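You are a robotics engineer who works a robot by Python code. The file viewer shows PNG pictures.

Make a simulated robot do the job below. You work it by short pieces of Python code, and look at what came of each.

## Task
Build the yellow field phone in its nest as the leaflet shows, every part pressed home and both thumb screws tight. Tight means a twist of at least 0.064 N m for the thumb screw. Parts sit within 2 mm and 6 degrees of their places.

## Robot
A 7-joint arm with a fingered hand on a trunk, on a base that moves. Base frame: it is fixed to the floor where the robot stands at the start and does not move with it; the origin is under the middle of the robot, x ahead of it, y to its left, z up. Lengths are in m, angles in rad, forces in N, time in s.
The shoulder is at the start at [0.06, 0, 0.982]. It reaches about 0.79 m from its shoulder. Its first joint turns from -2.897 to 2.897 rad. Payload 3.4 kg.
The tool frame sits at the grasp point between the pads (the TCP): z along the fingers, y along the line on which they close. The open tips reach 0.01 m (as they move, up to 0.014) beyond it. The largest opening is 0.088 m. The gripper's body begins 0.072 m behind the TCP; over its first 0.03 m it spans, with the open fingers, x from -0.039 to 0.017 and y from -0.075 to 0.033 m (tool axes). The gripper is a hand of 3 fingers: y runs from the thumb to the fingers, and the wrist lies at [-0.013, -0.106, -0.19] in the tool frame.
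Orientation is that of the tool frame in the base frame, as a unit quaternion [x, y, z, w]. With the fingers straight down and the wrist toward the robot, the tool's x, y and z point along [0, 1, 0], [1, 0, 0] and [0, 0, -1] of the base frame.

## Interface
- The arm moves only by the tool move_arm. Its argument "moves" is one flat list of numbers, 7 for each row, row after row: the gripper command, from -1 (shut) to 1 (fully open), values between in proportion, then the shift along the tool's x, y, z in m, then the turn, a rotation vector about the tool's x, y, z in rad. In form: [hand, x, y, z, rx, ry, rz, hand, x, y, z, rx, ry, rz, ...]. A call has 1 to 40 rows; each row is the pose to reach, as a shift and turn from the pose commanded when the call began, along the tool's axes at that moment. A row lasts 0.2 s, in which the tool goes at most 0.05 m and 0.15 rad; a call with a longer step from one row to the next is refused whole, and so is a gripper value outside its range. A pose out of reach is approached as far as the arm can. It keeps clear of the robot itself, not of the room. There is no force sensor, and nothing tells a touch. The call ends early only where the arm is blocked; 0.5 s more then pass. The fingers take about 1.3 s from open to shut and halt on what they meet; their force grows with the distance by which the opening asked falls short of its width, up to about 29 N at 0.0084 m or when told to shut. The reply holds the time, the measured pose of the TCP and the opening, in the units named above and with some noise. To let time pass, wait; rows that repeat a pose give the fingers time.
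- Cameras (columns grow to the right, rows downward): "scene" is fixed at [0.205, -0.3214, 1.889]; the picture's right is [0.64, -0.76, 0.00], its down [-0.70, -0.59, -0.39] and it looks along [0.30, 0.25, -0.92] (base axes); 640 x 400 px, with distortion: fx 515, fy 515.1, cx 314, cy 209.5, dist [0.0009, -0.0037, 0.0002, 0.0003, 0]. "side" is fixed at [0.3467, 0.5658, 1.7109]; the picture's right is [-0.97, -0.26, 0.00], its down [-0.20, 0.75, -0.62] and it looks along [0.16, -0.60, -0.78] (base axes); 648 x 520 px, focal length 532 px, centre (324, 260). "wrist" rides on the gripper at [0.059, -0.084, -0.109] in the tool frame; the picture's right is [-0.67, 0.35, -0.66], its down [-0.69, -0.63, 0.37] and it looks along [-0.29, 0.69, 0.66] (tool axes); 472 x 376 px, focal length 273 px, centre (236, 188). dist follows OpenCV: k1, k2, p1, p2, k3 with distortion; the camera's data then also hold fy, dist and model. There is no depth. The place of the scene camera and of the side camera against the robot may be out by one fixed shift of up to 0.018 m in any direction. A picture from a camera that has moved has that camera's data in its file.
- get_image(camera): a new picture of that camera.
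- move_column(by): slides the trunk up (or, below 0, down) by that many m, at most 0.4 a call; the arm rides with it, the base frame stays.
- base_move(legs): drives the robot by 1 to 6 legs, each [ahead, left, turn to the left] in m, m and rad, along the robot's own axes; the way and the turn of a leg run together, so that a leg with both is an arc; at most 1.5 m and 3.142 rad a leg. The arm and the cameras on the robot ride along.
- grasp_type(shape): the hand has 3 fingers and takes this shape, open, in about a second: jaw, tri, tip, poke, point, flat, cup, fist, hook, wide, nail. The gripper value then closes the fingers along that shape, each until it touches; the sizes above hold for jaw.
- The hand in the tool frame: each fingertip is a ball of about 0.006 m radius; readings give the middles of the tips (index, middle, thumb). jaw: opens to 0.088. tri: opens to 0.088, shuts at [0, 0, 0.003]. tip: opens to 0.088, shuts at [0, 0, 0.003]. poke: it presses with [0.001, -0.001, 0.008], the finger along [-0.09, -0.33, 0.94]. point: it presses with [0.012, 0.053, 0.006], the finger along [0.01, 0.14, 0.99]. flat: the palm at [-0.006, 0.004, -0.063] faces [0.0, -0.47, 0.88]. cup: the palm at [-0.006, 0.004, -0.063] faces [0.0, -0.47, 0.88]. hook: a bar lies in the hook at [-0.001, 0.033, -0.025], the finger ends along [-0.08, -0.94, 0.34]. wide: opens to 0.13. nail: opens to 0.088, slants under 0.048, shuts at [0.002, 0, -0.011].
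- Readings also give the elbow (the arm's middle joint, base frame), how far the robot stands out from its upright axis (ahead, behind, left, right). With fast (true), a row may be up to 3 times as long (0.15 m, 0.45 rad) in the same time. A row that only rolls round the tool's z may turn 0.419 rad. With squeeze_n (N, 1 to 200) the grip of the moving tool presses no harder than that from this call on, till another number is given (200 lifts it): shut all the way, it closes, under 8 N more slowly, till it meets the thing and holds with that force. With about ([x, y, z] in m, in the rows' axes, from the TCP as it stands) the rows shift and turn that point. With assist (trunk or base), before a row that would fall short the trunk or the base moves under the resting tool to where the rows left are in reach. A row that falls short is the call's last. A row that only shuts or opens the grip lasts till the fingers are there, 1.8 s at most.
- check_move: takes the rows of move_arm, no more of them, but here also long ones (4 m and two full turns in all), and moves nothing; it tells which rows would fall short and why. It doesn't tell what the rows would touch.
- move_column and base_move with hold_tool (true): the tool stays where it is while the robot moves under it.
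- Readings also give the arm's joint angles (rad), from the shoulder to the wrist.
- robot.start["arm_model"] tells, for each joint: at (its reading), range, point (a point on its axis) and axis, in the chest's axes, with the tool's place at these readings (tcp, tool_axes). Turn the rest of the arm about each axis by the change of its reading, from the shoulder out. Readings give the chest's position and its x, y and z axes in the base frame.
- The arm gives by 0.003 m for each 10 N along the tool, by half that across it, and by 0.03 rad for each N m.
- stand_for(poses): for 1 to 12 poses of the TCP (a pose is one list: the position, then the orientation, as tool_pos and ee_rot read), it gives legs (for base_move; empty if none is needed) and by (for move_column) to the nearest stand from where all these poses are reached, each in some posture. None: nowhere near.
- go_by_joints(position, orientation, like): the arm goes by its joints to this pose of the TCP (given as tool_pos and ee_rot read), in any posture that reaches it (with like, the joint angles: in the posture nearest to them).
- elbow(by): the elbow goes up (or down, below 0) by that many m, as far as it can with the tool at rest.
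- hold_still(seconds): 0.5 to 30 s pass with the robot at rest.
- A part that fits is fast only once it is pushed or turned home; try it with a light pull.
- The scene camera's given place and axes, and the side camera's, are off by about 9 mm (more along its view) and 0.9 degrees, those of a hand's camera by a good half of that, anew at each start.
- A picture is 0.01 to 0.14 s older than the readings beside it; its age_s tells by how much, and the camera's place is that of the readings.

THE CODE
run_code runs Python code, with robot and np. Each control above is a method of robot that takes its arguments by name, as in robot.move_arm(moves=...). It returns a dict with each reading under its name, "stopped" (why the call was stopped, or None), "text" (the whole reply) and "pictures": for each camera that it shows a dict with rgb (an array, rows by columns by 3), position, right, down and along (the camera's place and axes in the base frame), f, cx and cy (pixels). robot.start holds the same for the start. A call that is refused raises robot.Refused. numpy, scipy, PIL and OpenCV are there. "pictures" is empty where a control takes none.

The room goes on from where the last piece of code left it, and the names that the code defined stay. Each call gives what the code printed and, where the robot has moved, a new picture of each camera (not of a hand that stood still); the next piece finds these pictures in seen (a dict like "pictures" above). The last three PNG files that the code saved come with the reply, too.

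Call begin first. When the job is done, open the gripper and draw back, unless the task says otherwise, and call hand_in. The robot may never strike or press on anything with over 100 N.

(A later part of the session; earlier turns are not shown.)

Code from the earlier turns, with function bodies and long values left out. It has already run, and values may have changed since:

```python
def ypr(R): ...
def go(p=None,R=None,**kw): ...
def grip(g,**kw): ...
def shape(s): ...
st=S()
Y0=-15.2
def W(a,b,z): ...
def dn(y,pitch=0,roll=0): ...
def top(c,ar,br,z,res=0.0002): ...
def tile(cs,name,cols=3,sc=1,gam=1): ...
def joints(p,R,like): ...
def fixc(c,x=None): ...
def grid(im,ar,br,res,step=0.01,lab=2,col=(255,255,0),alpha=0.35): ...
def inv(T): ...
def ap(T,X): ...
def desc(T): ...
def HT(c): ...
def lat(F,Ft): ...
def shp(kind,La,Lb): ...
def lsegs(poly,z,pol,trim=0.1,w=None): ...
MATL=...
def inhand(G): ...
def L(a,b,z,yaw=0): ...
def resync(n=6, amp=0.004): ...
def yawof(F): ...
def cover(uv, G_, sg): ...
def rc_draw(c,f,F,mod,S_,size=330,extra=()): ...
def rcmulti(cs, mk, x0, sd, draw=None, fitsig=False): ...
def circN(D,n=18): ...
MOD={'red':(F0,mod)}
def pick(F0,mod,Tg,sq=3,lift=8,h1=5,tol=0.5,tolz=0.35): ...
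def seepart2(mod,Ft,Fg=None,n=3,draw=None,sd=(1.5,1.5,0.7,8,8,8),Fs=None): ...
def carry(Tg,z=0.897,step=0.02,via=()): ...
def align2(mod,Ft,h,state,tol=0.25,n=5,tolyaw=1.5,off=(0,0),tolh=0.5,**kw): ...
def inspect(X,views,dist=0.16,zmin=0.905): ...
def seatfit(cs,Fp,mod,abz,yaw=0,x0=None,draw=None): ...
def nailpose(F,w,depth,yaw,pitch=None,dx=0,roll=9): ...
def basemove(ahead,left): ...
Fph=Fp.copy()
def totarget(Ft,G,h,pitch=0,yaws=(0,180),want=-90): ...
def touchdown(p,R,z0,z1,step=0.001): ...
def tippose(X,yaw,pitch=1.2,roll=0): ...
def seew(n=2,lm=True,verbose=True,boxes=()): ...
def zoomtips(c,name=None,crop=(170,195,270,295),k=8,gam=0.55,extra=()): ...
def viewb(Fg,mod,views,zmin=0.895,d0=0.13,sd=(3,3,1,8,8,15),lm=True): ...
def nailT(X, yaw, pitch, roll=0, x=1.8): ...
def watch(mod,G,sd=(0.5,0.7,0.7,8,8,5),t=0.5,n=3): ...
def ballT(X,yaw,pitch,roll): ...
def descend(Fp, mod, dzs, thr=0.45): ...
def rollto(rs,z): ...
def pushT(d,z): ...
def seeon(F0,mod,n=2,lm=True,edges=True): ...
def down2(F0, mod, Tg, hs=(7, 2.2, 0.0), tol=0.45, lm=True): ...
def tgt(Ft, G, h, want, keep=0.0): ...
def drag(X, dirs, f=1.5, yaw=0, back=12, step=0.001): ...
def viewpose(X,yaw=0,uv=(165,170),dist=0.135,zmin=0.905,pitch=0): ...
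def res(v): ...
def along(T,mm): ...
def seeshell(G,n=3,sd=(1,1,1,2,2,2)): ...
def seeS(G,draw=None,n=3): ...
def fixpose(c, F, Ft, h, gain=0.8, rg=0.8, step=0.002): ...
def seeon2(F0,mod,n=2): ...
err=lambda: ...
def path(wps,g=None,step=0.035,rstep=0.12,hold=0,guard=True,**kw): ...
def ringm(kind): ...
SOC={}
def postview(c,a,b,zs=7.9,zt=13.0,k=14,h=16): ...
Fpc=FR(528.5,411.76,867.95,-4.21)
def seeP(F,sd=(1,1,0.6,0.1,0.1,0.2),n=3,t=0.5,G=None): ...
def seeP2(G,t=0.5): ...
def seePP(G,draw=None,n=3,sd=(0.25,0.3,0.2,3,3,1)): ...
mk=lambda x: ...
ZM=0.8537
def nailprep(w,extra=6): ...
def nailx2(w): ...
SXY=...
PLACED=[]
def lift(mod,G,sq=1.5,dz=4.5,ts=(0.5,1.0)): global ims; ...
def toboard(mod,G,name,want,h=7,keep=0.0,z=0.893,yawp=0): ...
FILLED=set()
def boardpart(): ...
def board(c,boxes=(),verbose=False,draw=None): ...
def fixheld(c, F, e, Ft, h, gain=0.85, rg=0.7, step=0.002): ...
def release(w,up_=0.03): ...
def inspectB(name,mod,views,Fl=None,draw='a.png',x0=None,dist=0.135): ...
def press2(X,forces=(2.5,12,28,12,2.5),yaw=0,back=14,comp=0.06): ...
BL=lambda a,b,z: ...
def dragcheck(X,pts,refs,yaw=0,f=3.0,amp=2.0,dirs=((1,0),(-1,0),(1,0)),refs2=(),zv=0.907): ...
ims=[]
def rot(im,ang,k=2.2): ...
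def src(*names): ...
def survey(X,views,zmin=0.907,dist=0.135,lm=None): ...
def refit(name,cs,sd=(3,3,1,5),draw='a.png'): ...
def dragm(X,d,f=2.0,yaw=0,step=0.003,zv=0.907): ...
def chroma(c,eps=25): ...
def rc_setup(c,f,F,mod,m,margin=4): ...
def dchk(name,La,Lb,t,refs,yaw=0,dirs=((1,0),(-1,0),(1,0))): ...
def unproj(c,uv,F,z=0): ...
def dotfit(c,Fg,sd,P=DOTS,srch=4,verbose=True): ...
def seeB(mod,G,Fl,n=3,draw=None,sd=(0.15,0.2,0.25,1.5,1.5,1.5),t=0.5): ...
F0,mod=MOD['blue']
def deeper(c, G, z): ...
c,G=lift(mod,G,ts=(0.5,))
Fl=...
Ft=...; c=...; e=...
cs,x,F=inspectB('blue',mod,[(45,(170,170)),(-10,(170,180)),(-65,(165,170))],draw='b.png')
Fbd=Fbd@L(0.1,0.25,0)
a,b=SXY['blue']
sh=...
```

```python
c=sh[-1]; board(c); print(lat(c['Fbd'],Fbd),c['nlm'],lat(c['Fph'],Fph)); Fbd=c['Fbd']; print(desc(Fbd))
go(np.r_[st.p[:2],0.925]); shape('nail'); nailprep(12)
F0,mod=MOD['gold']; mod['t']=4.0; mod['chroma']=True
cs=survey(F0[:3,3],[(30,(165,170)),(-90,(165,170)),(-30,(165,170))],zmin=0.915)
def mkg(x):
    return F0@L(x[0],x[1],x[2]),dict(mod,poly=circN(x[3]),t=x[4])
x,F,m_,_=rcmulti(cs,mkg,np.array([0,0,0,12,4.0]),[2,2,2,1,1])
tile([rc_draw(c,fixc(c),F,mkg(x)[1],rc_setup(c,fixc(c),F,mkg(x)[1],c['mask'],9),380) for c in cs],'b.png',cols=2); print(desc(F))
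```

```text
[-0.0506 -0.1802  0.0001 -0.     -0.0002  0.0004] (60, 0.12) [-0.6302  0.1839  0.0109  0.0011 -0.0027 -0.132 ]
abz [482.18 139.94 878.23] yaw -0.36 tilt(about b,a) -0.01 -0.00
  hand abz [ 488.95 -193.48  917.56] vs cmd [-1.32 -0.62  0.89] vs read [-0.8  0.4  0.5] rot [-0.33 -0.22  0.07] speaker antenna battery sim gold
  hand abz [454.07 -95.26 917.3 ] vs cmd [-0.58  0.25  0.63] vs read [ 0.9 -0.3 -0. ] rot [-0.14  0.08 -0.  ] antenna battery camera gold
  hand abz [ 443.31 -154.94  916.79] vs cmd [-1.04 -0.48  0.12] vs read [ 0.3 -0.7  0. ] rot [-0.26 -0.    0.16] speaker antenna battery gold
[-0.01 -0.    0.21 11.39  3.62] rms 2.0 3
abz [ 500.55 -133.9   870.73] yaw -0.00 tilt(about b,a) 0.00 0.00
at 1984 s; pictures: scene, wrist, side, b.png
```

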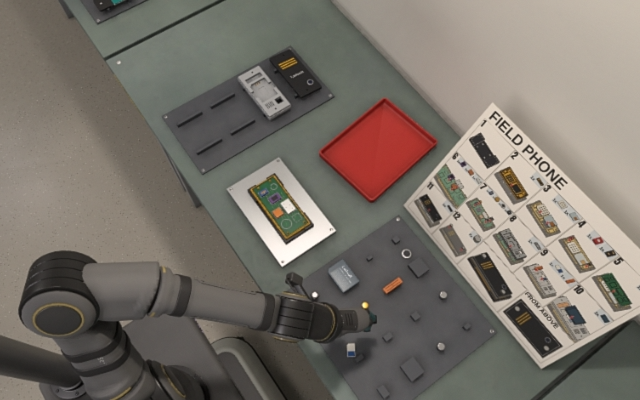

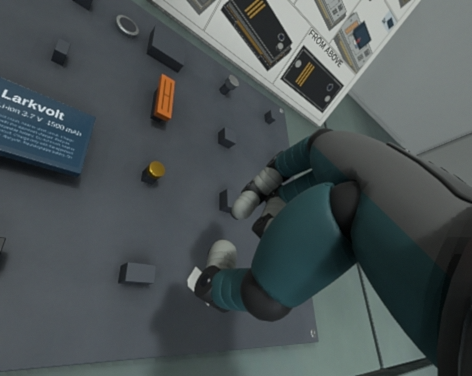

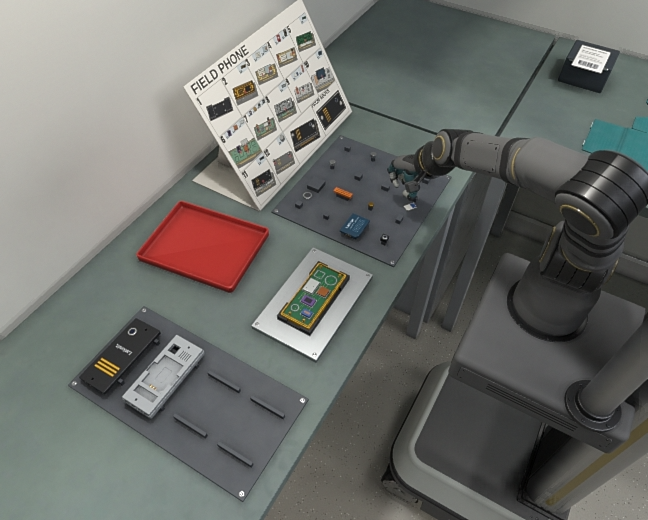

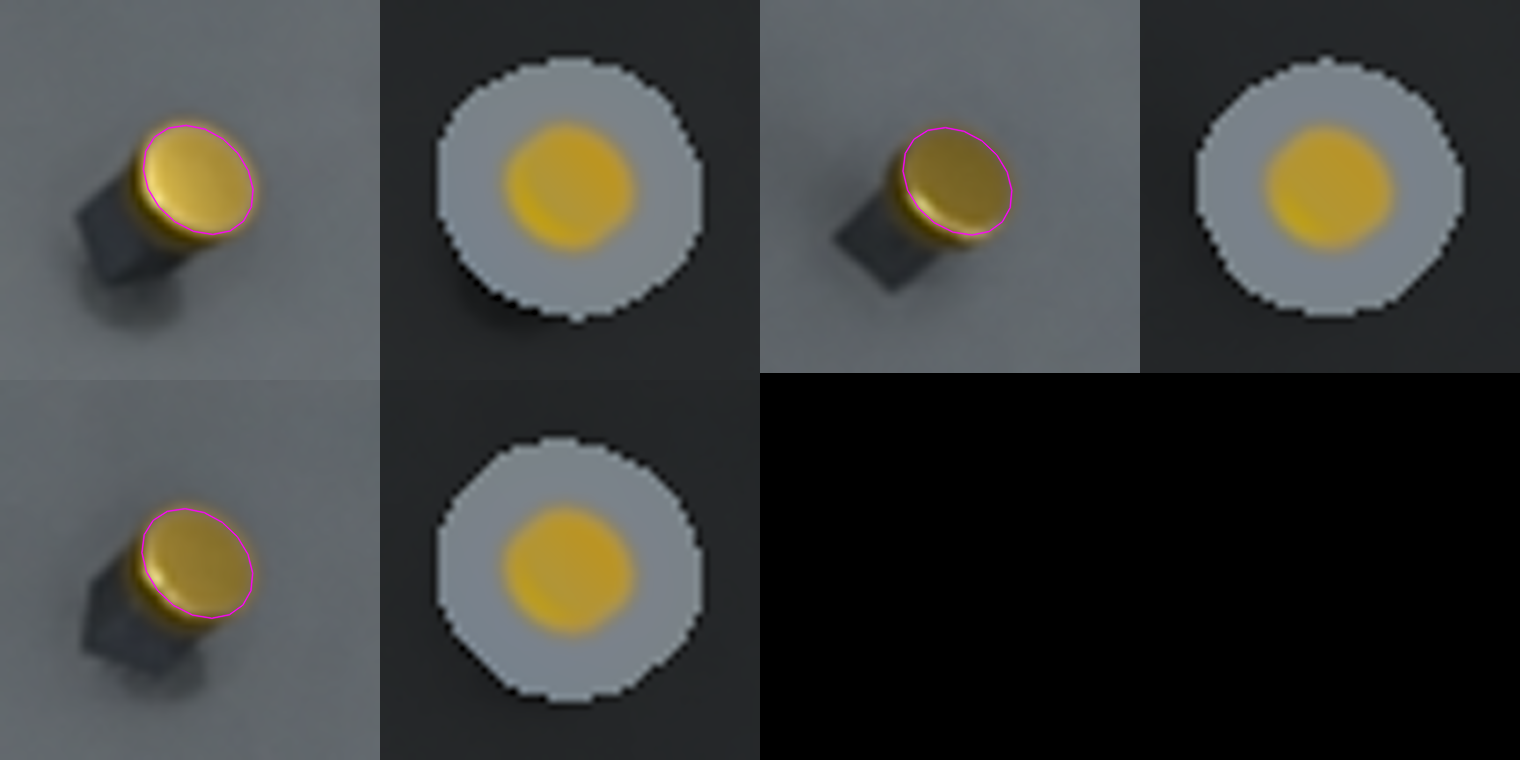

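```python
mod=mkg(x)[1]; mod['t']=3.9; F0=F; MOD['gold']=(F0,mod)
w=12; yaw=-35
Tg=nailT(np.r_[F0[:2,3],0.8664],yaw,2.5,x=nailx2(w))
go(np.r_[Tg[:2,3],0.905],Tg[:3,:3])
c,G,F=down2(F0,mod,Tg,hs=(10,2.2,0.0))
zoomtips(c,'a.png',crop=(170,165,290,305),k=6,extra=[(F,mod)])
```

```text
cmdz 872.9 z-cmd 0.9 read-cmd 0.5 in hand xyz [ 2.93 -0.32  3.05] tilt about y -0.0 about x 2.7 [[1.8, 14.5, -9.8], [0.8, -16.7, -11.6]] [590.    3.1]
  cmdz 865.1 z-cmd 1.1 read-cmd 0.6 in hand xyz [ 2.77 -0.63 -4.63] tilt about y -0.0 about x 2.7 [[1.8, 14.5, -9.8], [0.8, -16.7, -11.6]] [618.    2.9]
  cmdz 862.9 z-cmd 1.0 read-cmd 1.1 in hand xyz [ 2.61  0.18 -6.87] tilt about y -0.1 about x 2.8 [[1.8, 14.5, -9.8], [0.8, -16.7, -11.6]] [653.    2.4]
  err tool xy [-0.   -0.49]
at 1990 s; pictures: scene, wrist, side, a.png
```

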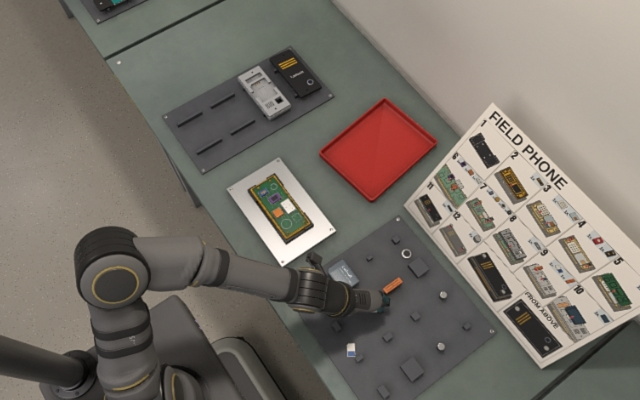

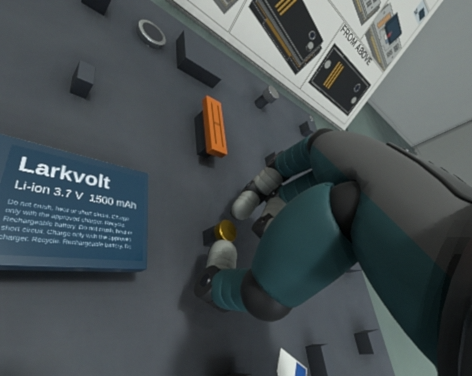

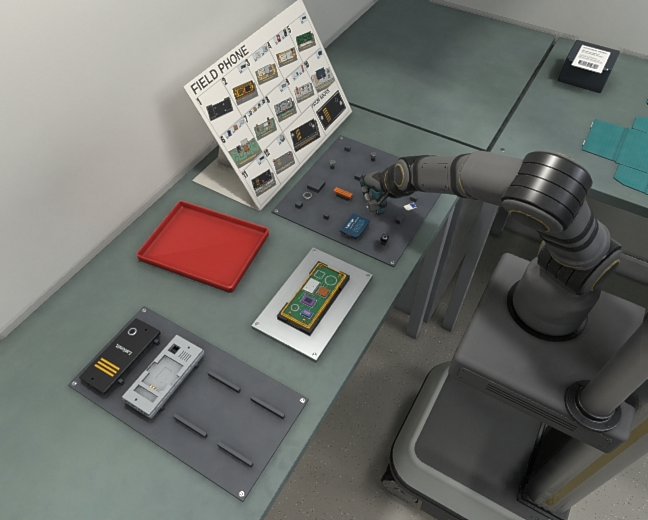

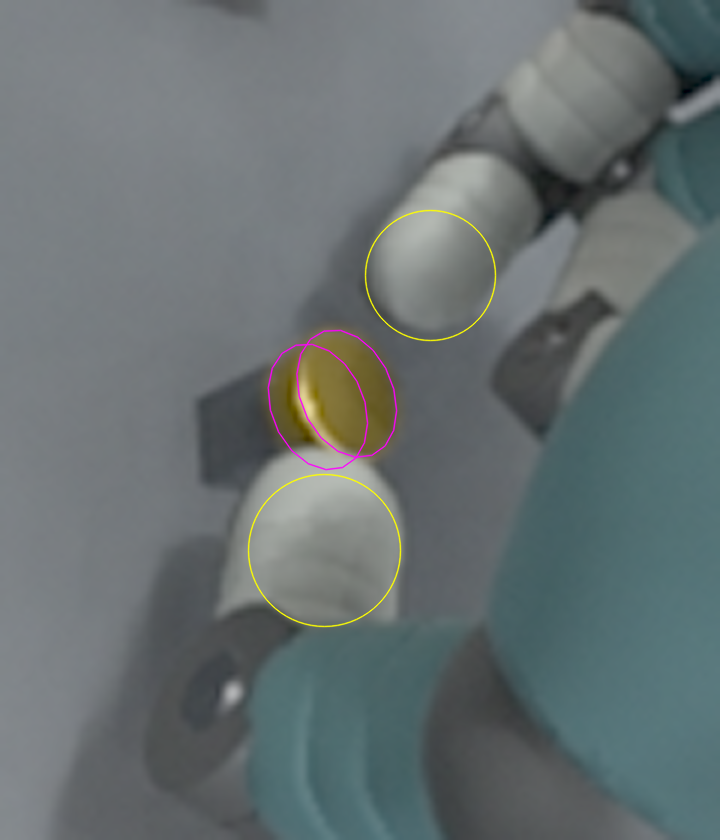

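```python
MATL.remove('gold')
go(st.p+st.R@np.array([0,0.0009,0])-[0,0,0.0011],step=0.002); c,G,F=seeon(F0,mod)
c,G=lift(mod,G,ts=(0.5,))
```

```text
cmdz 861.8 z-cmd 1.0 read-cmd 0.6 in hand xyz [ 3.22 -1.07 -7.93] tilt about y -0.0 about x 2.8 [[1.8, 14.5, -9.8], [0.8, -16.7, -11.6]] [658.    2.5]
  t 1992.8 in hand xyz [ 3.71 -1.42 -7.95] tilt about y -1.0 about x 1.4 gap 0.0093 [[3.5, 8.7, -10.7], [2.2, -12.9, -11.1]] [415.    2.1]
  t 1994.3 in hand xyz [ 4.38 -2.4  -7.36] tilt about y -7.3 about x -1.2 gap 0.0067 [[3.6, 7.1, -10.2], [1.8, -12.0, -11.8]] [336.    2.7]
at 1994 s; pictures: scene, wrist, side, c.png
```

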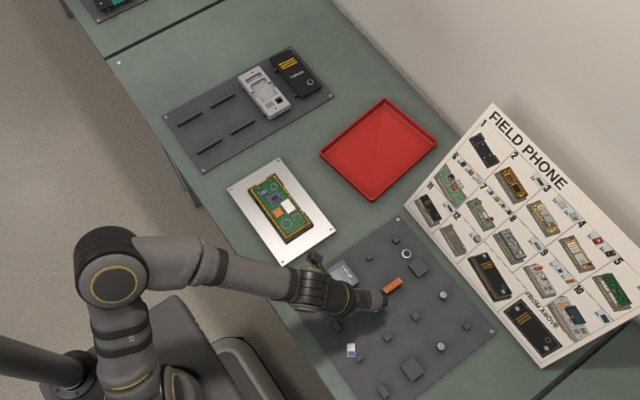

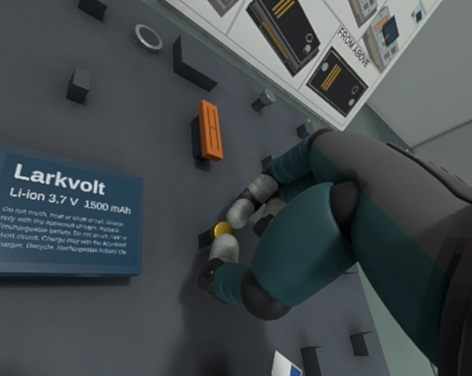

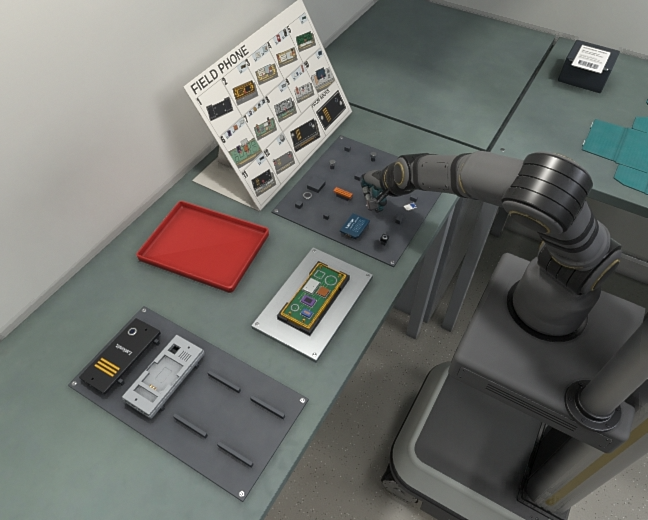

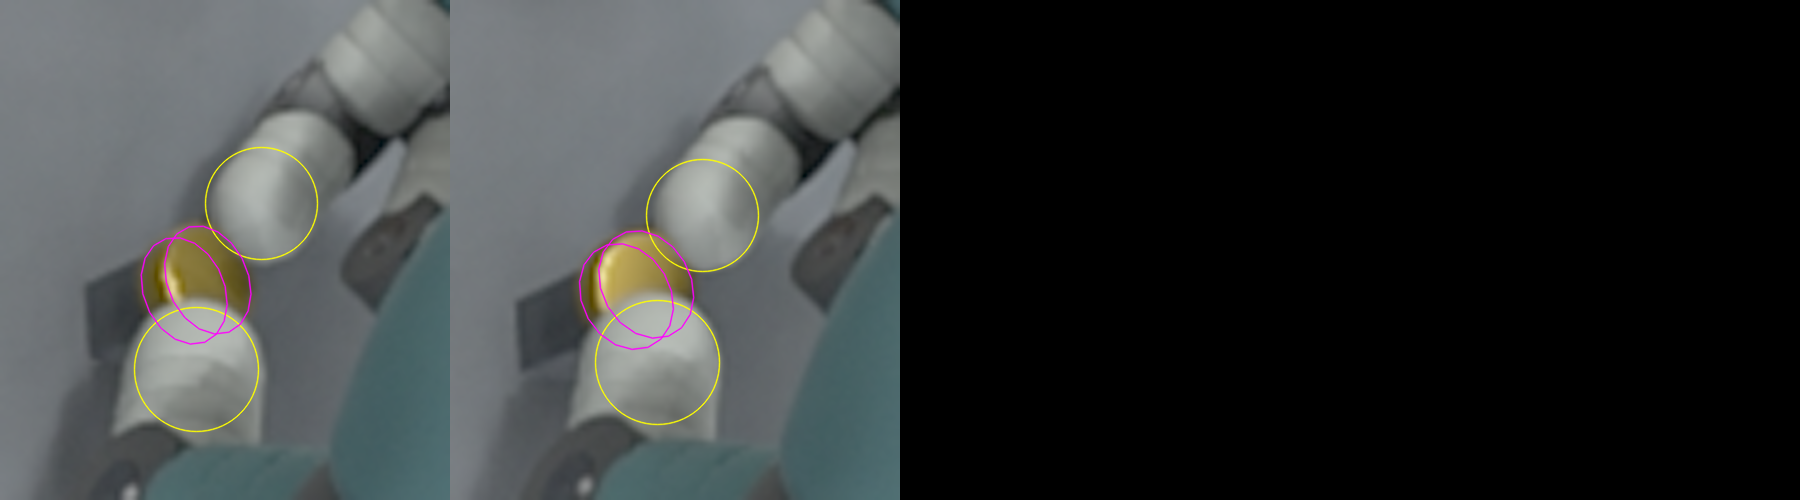

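```python
G=deeper(c,G,-6.6)
c,G=watch(mod,G,t=0.8,sd=(0.4,0.4,0.2,10,12,0.1)); tile(ims,'c.png',cols=4)
```

```text
t 1995.1 in hand xyz [ 4.18 -1.98 -6.54] tilt about y -12.0 about x -4.0 gap 0.0067 [[3.6, 7.1, -10.2], [1.8, -12.0, -11.8]] [333.    2.6]
at 1995 s; pictures: scene, wrist, side, c.png
```

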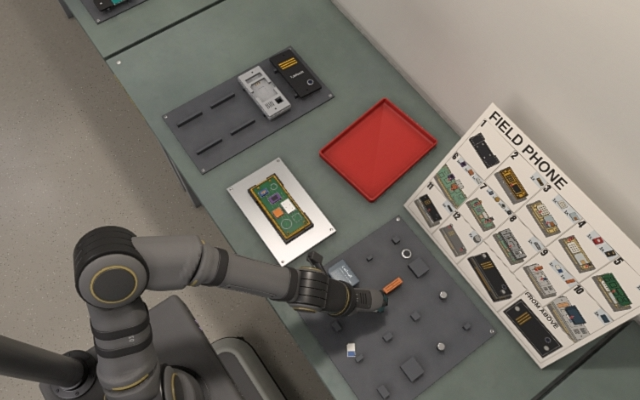

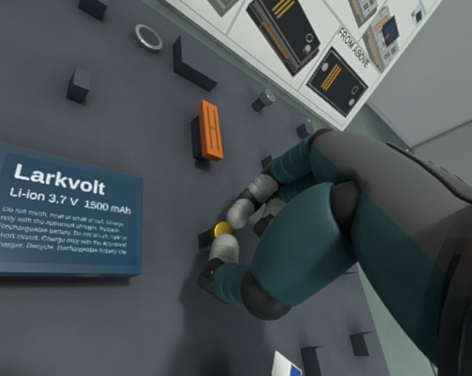

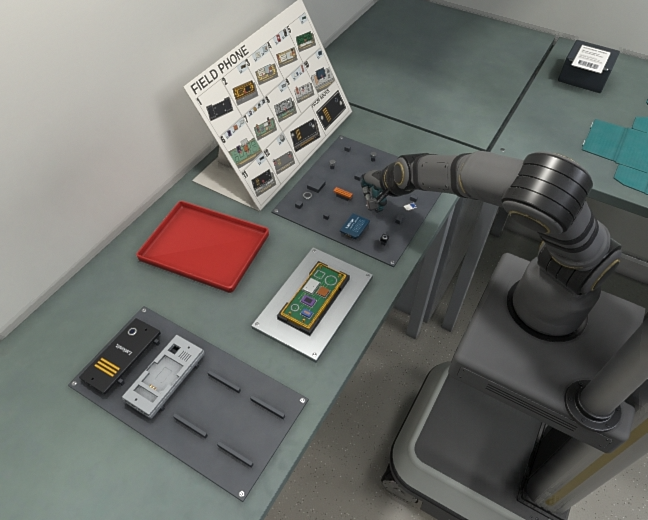

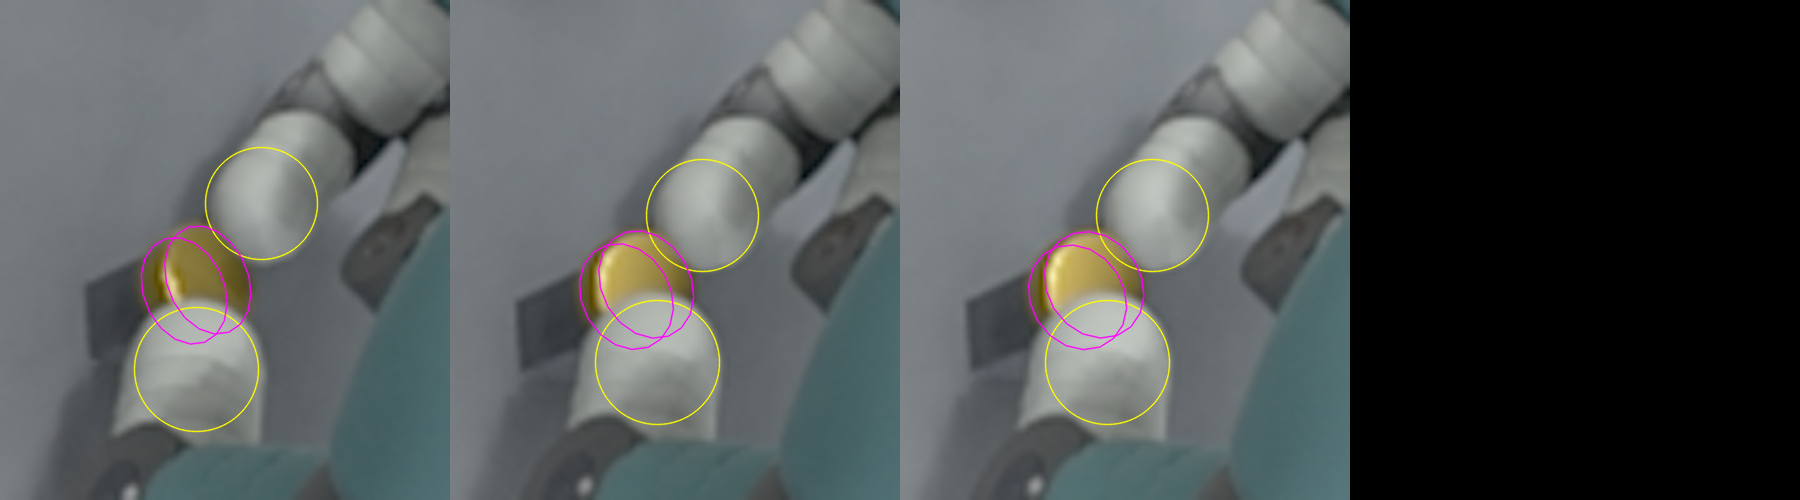

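```python
yp=yawof(HT(c)@G)+(-52-(ypr(st.R)[0]-Y0))
Fl,(c,F,e,Ft)=toboard(mod,G,'gold',-52,keep=0.4,h=6.5,yawp=yp)
```

```text
[-52.34  -2.33   7.19] [494.8133 181.2796 881.5413]
  t 2002.1 ab h [-0.74 -1.04  6.45] tilt [-7.8 -0.1] yaw 1.6 | [ 4.13 -1.94 -6.61] [268.    3.9] gap 0.006 | h-cmd [-1.  -0.4 -0.1] h-read [-0.7  0.   0. ] board [-0.12  0.07  0.02] (23, 0.23)
at 2002 s; pictures: scene, wrist, side, a.png
```

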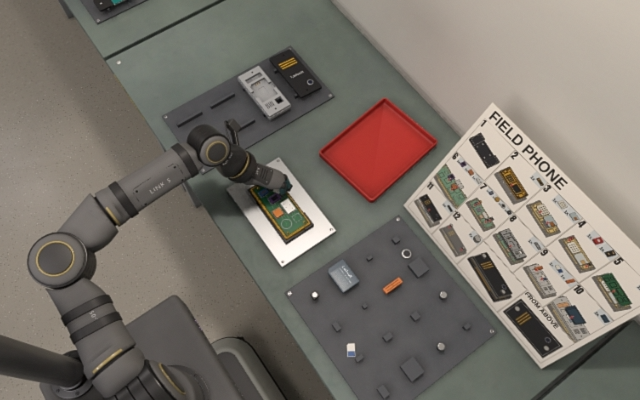

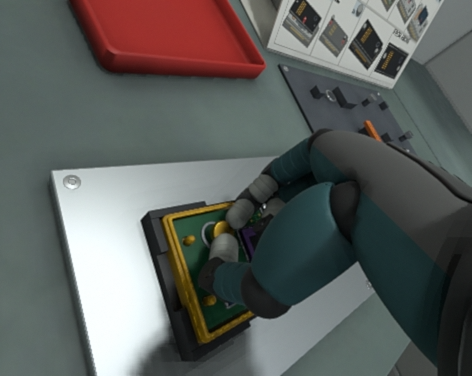

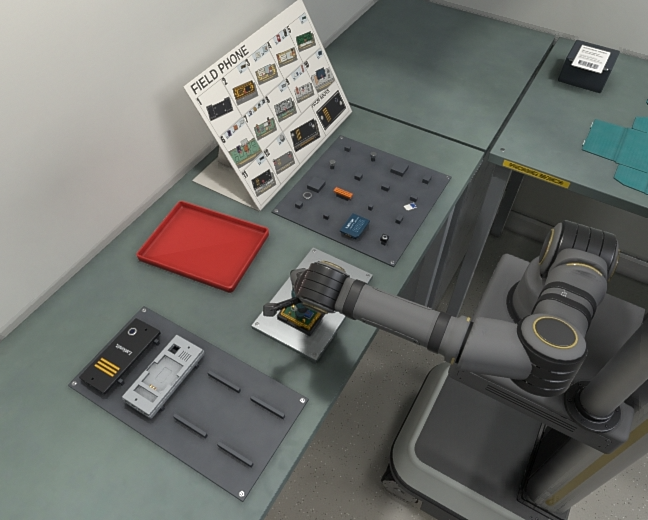

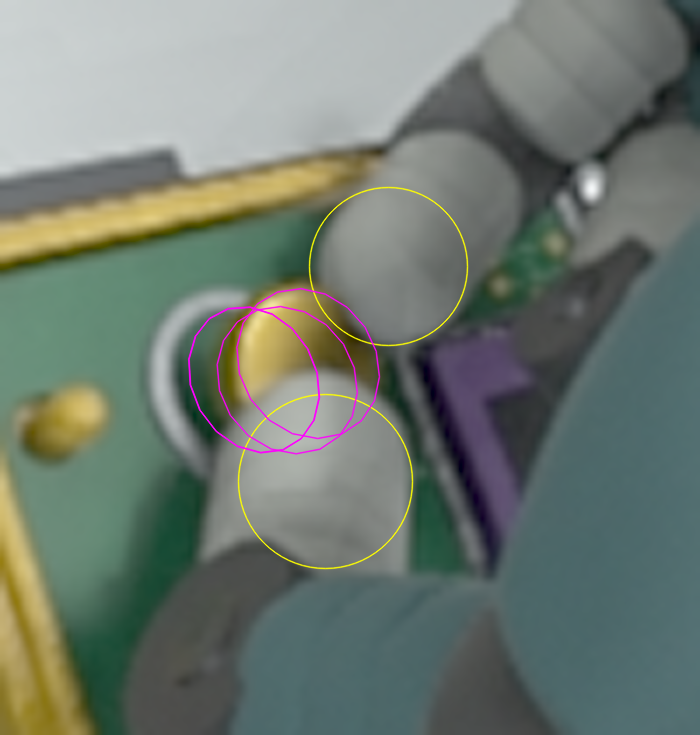

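```python
fixheld(c,F,e,Ft,2.9,gain=1.0,rg=0.0,step=0.003); c,F,e,Ft=seeB(mod,inv(HT(c))@F,Fl,draw='a.png',sd=(0.2,0.25,0.25,3,3,0.1))
if st.last['finger_gap']>0.005 and np.abs(e[:2]).max()>0.45:
    fixheld(c,F,e,Ft,2.4,gain=0.8,rg=0.0); c,F,e,Ft=seeB(mod,inv(HT(c))@F,Fl,draw='a.png',sd=(0.2,0.2,0.25,3,2,0.1))
release(10)
shape('poke'); grip(-1,squeeze_n=200)
cs,x,F=inspectB('gold',mod,[(-55,(165,170)),(-5,(170,180)),(45,(170,170))],draw='b.png')
```

```text
fitpart: nothing seen
  t 2003.5 ab h [-0.3   0.32  2.73] tilt [-9.  -1.2] yaw 1.6 | [ 4.14 -1.9  -6.66] [270.    3.7] gap 0.006 | h-cmd [-1.1  0.  -0.3] h-read [-0.9 -0.1 -0.6] board [0. 0. 0.] (40, 0.1)
  board [[0.25, -0.27, -0.01], [0.04, -0.1, 0.01], [-0.02, -0.14, 0.04]]
[0.19 0.26 1.39 1.72 5.26 5.13] rms 3.0 3
at 2016 s; pictures: scene, wrist, side, a.png, b.png
```

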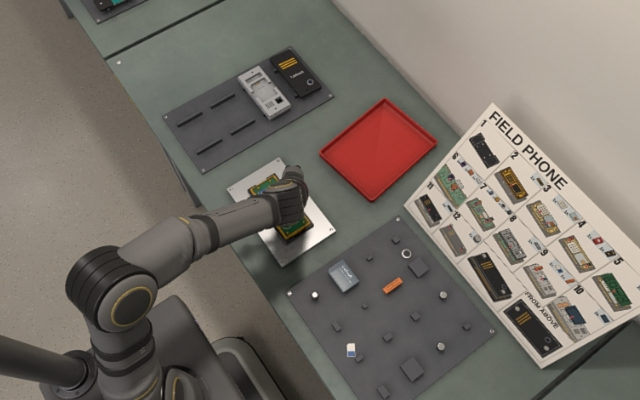

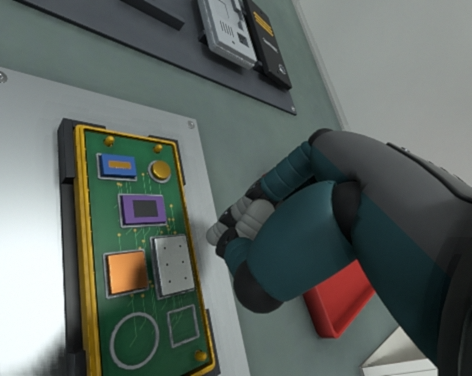

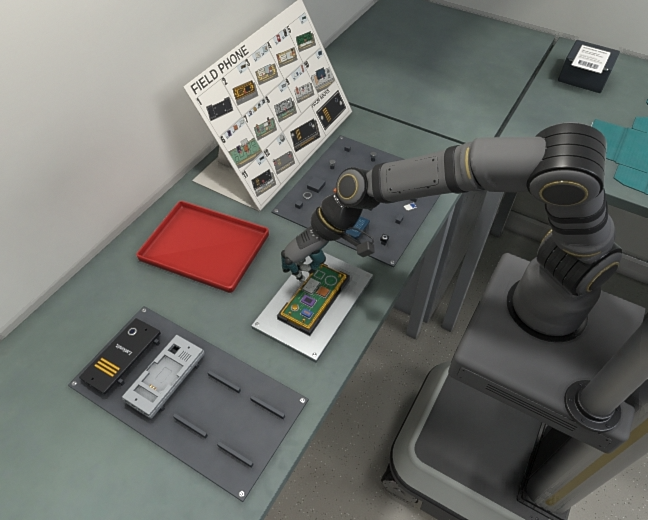

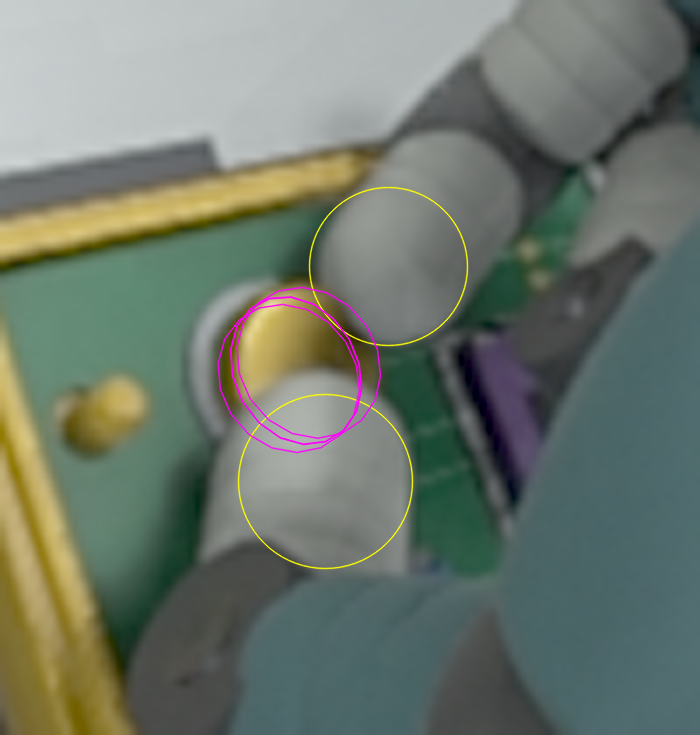

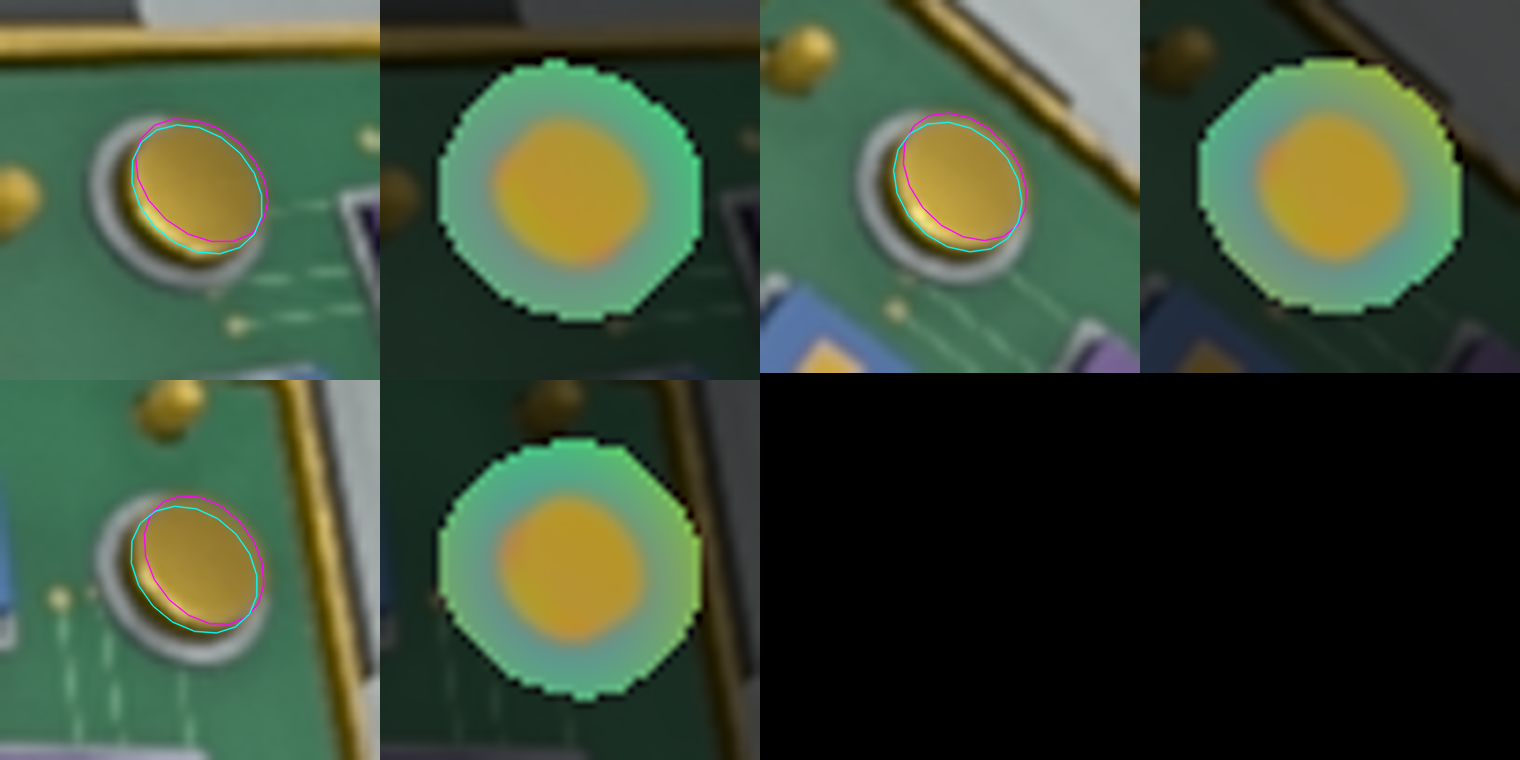

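```python
a,b=SXY['gold']
c=drag(BL(a,b,5.0),[(0.8,0),(0,0.8),(-0.8,0),(0,-0.8),(0,0)],f=2.5)
out=press2(BL(a,b,5.0),forces=(2.5,12,28,12))
cs,x,F=inspectB('gold',mod,[(-55,(165,170)),(-5,(170,180)),(45,(170,170))],draw='b.png')
```

```text
tip at [14.32 45.58 14.82] force 5.1 N shell [-0.21 -0.66  0.31]
  tip at [13.96 45.56 14.84] force 5.2 N shell [-0.16 -0.65  0.27]
  tip at [14.16 46.01 13.5 ] force 0.7 N shell [-0.25 -0.6   0.26]
  tip at [12.89 45.08 14.23] force 3.2 N shell [-0.01 -0.76  0.21]
  tip at [13.37 44.77 14.52] force 4.1 N shell [ 0.05 -0.72  0.17]
  tip at [13.24 44.86 15.  ] force 5.7 N shell [ 0.1  -0.79  0.2 ]
  tip [14.31 45.58 14.96] force 5.6 [ 1.4 -0.3  2.8]
  tip [14.82 45.26 14.14] force 12.3 [ 2.3 -1.1  2.1]
  tip [13.31 44.96 13.56] force 26.4 [ 2.3 -1.1  2.1]
  tip [13.27 45.06 14.06] force 12.1 [ 2.3 -1.1  2.1]
  board [[0.36, -0.56, 0.06], [0.03, -0.42, 0.02], [0.1, -0.94, 0.0]]
[ -0.34  -0.53   0.83   4.74 -24.77   2.46] rms 3.2 3
at 2048 s; pictures: scene, wrist, side, b.png
```

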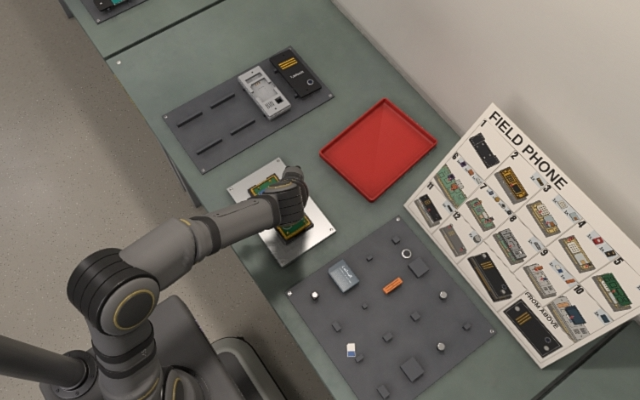

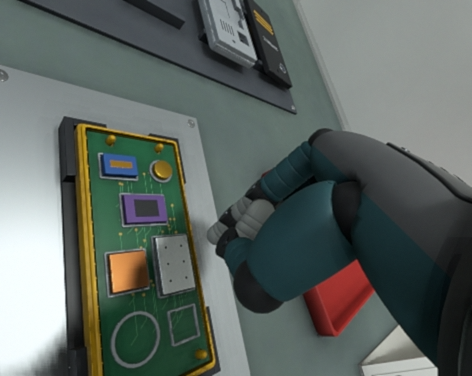

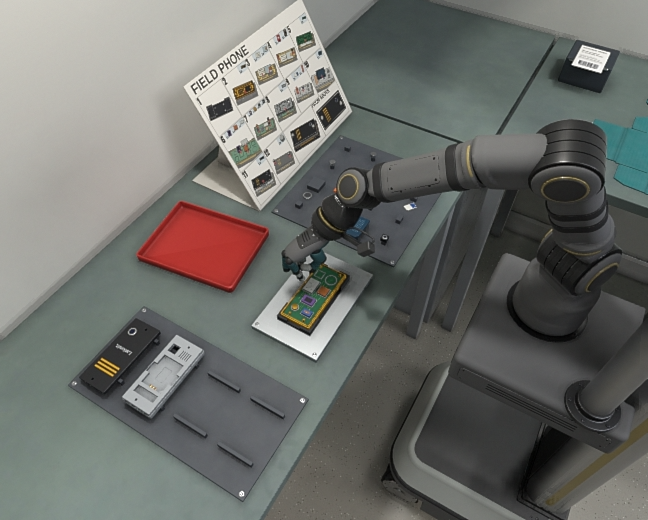

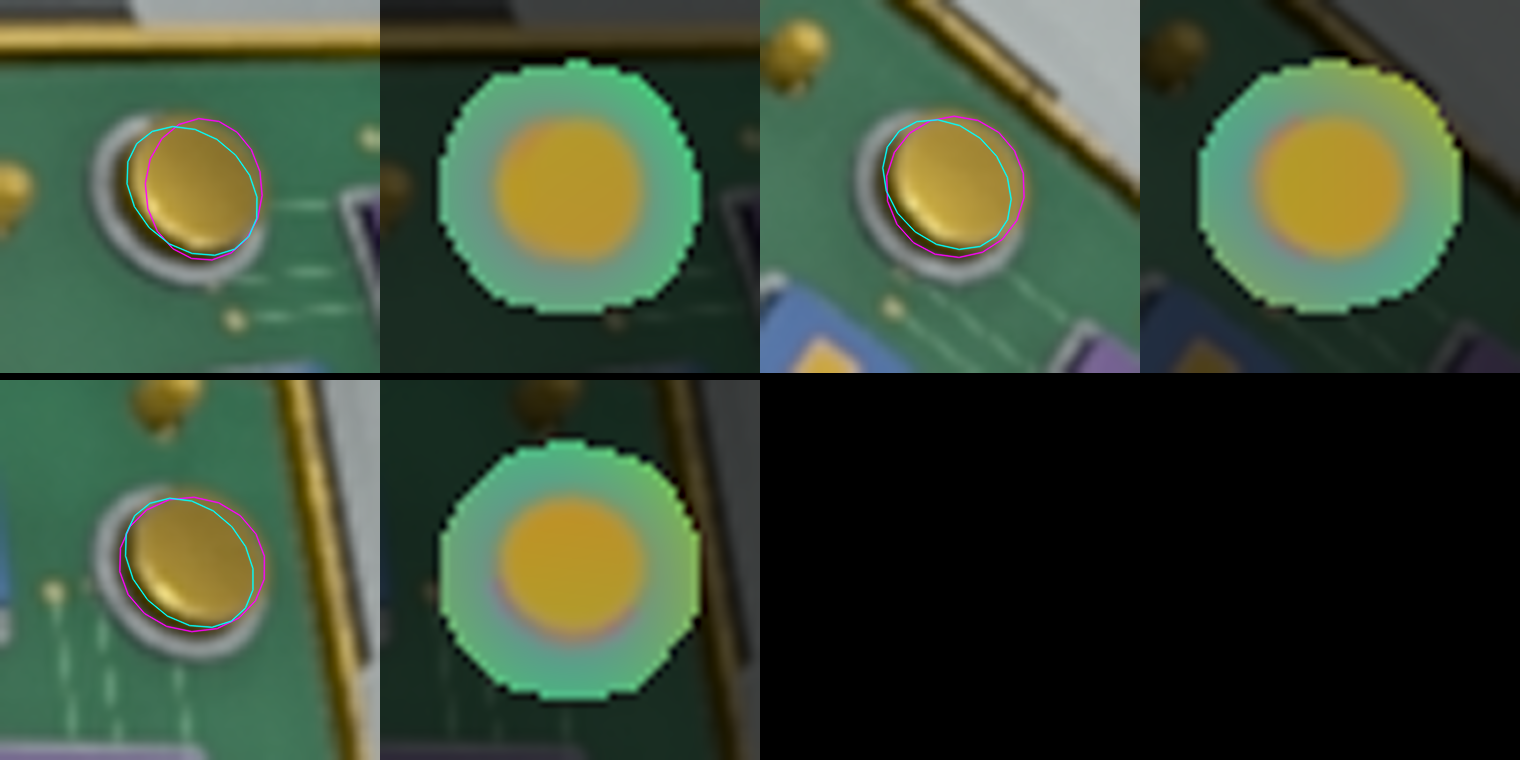

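```python
Fbd=Fbd@L(0.15,-0.6,0); FILLED.add('gold'); PLACED.append((13.95,44.8,12,12,4.8))
sh=dragcheck(BL(a,b,5.0),[BL(a-2,b,5.0),BL(a,b+2,5.0),BL(a-2,b+2,5.0)],[BL(*r) for r in [(-7,25,4.2),(7,25,4.2),(-7,44.8,5.1),(-17,44.8,5.1)]],dirs=((0,1),(0,-1),(0,1)))
c=sh[-1]; Fbd=Fbd@L(0,0.6,0); board(c); print(lat(c['Fbd'],Fbd),c['nlm'],lat(c['Fph'],Fph))
go(np.r_[st.p[:2],0.925]); shape('nail'); nailprep(20)
F0,mod=MOD['speaker']
cs=survey(F0[:3,3],[(20,(165,170)),(-90,(165,170)),(-30,(165,170))])
F0=refit('speaker',cs,sd=(3,3,0.5,0.01),draw=None); MOD['speaker']=(F0,mod)
ar,br=(0.565,0.685),(-0.16,-0.04)
tile([grid(top(c,ar,br,z,0.0003),ar,br,0.0003) for z in (0.8585,0.8664) for c in cs],'b.png',cols=3); print(np.round(st.last['joint angles'],2))
```

```text
tip [14.28 46.72 14.61] force 5.0
  tip [14.25 43.87 14.87] force 5.8
  part [-1.   -1.42] ref [-0.81 -1.56] ref2 
  tip [14.23 46.88 14.33] force 4.0
  part [0.1  0.89] ref [0.29 0.8 ] ref2 
[-0.7566 -0.6918  0.0007 -0.0002  0.     -0.0692] (69, 0.13) [-0.5293 -0.398   0.0221  0.0006 -0.0021 -0.1018]
  hand abz [ 618.01 -154.52  908.39] vs cmd [-0.83 -0.96  1.14] vs read [-0.4 -1.4 -0.6] rot [-0.39 -0.26  0.09] speaker antenna ms0
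  hand abz [595.36 -56.61 908.11] vs cmd [ 0.04 -0.04  0.86] vs read [ 0.5 -0.1  0. ] rot [-0.09 -0.22  0.01] speaker
  hand abz [ 583.38 -116.41  909.05] vs cmd [ 0.07 -0.12  1.81] vs read [-0.3  0.1  0.1] rot [-0.16 -0.02  0.1 ] speaker ms0
[-0.14 -0.05  0.15  0.  ] rms 3.0 3
abz [640.89 -96.88 858.91] yaw 0.00 tilt(about b,a) 0.00 0.00
[-1.    0.82 -1.33  1.84  0.96  0.57 -0.15]
at 2091 s; pictures: scene, wrist, side, b.png
```

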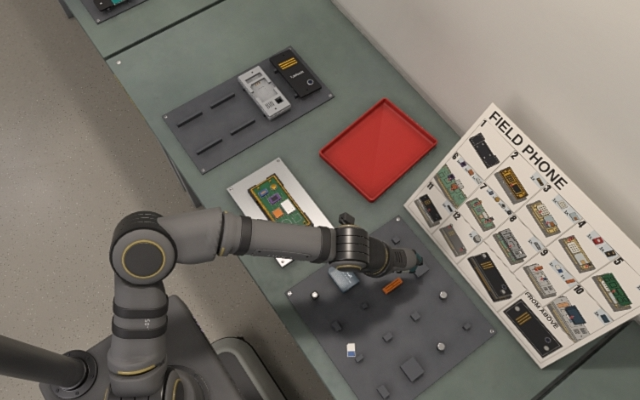

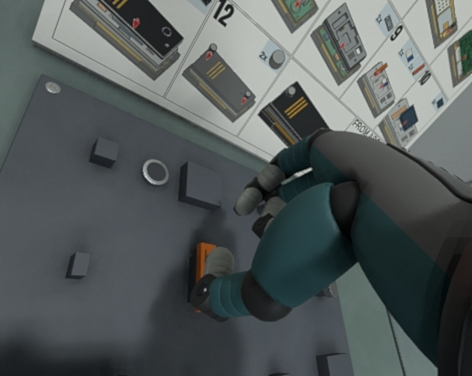

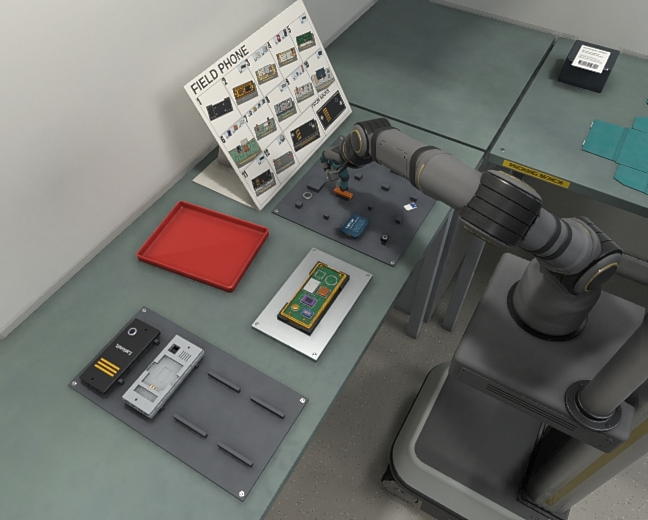

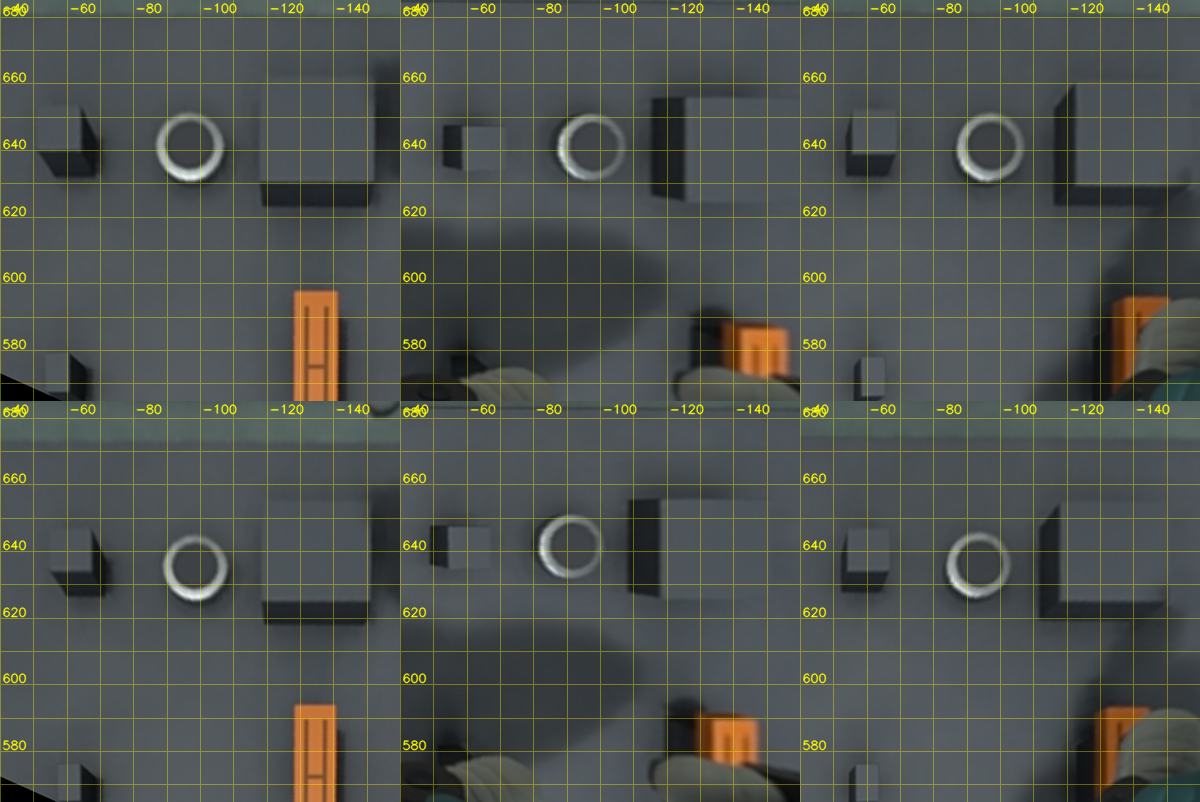

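```python
def boardpart():
    sg=[]
    for n,(kind,x) in SOC.items():
        tr=0.02 if kind=='o' else 0.12
        sg+=lsegs(shp(kind,x[3]+x[6],x[4]+x[6])+x[:2],x[5],1,tr)
        if n not in FILLED: sg+=lsegs(shp(kind,x[3]-x[6],x[4]-x[6])+x[:2],x[5],-1,tr)
    return dict(F0=Fpc,lms=[],edges=[((1,0,0),sg)],ming=6)
Fbd=Fbd@L(-0.7,-0.7,0)
board(sh[-1]); print(lat(sh[-1]['Fbd'],Fbd),sh[-1]['nlm']); Fbd=sh[-1]['Fbd']
w=20; yaw=0
Tg=nailT(np.r_[F0[:2,3],ZM],yaw,2.5,x=nailx2(w))
go(np.r_[Tg[:2,3],0.90],Tg[:3,:3])
c,G,F=down2(F0,mod,Tg,hs=(18,8,2.2,0),lm=False)
zoomtips(c,'a.png',crop=(170,165,290,305),k=6,extra=[(F,mod)])
```

```text
[-0.1087  0.0111 -0.0001 -0.0002  0.     -0.0108] (69, 0.13)
  cmdz 868.2 z-cmd 0.7 read-cmd 1.6 in hand xyz [ 2.34 -0.98  9.84] tilt about y 0.1 about x 2.6 [[0.8, 19.0, -10.8], [1.1, -20.7, -10.7]] [1281.     3.3]
  cmdz 858.2 z-cmd 0.1 read-cmd 0.4 in hand xyz [ 2.72 -0.89 -0.78] tilt about y 0.1 about x 2.6 [[0.8, 19.0, -10.8], [1.1, -20.7, -10.7]] [1356.     3.3]
  cmdz 852.4 z-cmd 0.4 read-cmd 1.0 in hand xyz [ 2.34  0.26 -6.25] tilt about y 0.1 about x 2.6 [[0.8, 19.0, -10.8], [1.1, -20.7, -10.7]] [1509.     3.3]
  cmdz 850.2 z-cmd 0.7 read-cmd 1.7 in hand xyz [ 1.64 -0.41 -8.16] tilt about y 0.1 about x 2.6 [[0.8, 19.0, -10.8], [1.1, -20.7, -10.7]] [1478.     3.5]
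  err tool xy [0.54 0.14]
at 2100 s; pictures: scene, wrist, side, a.png
```

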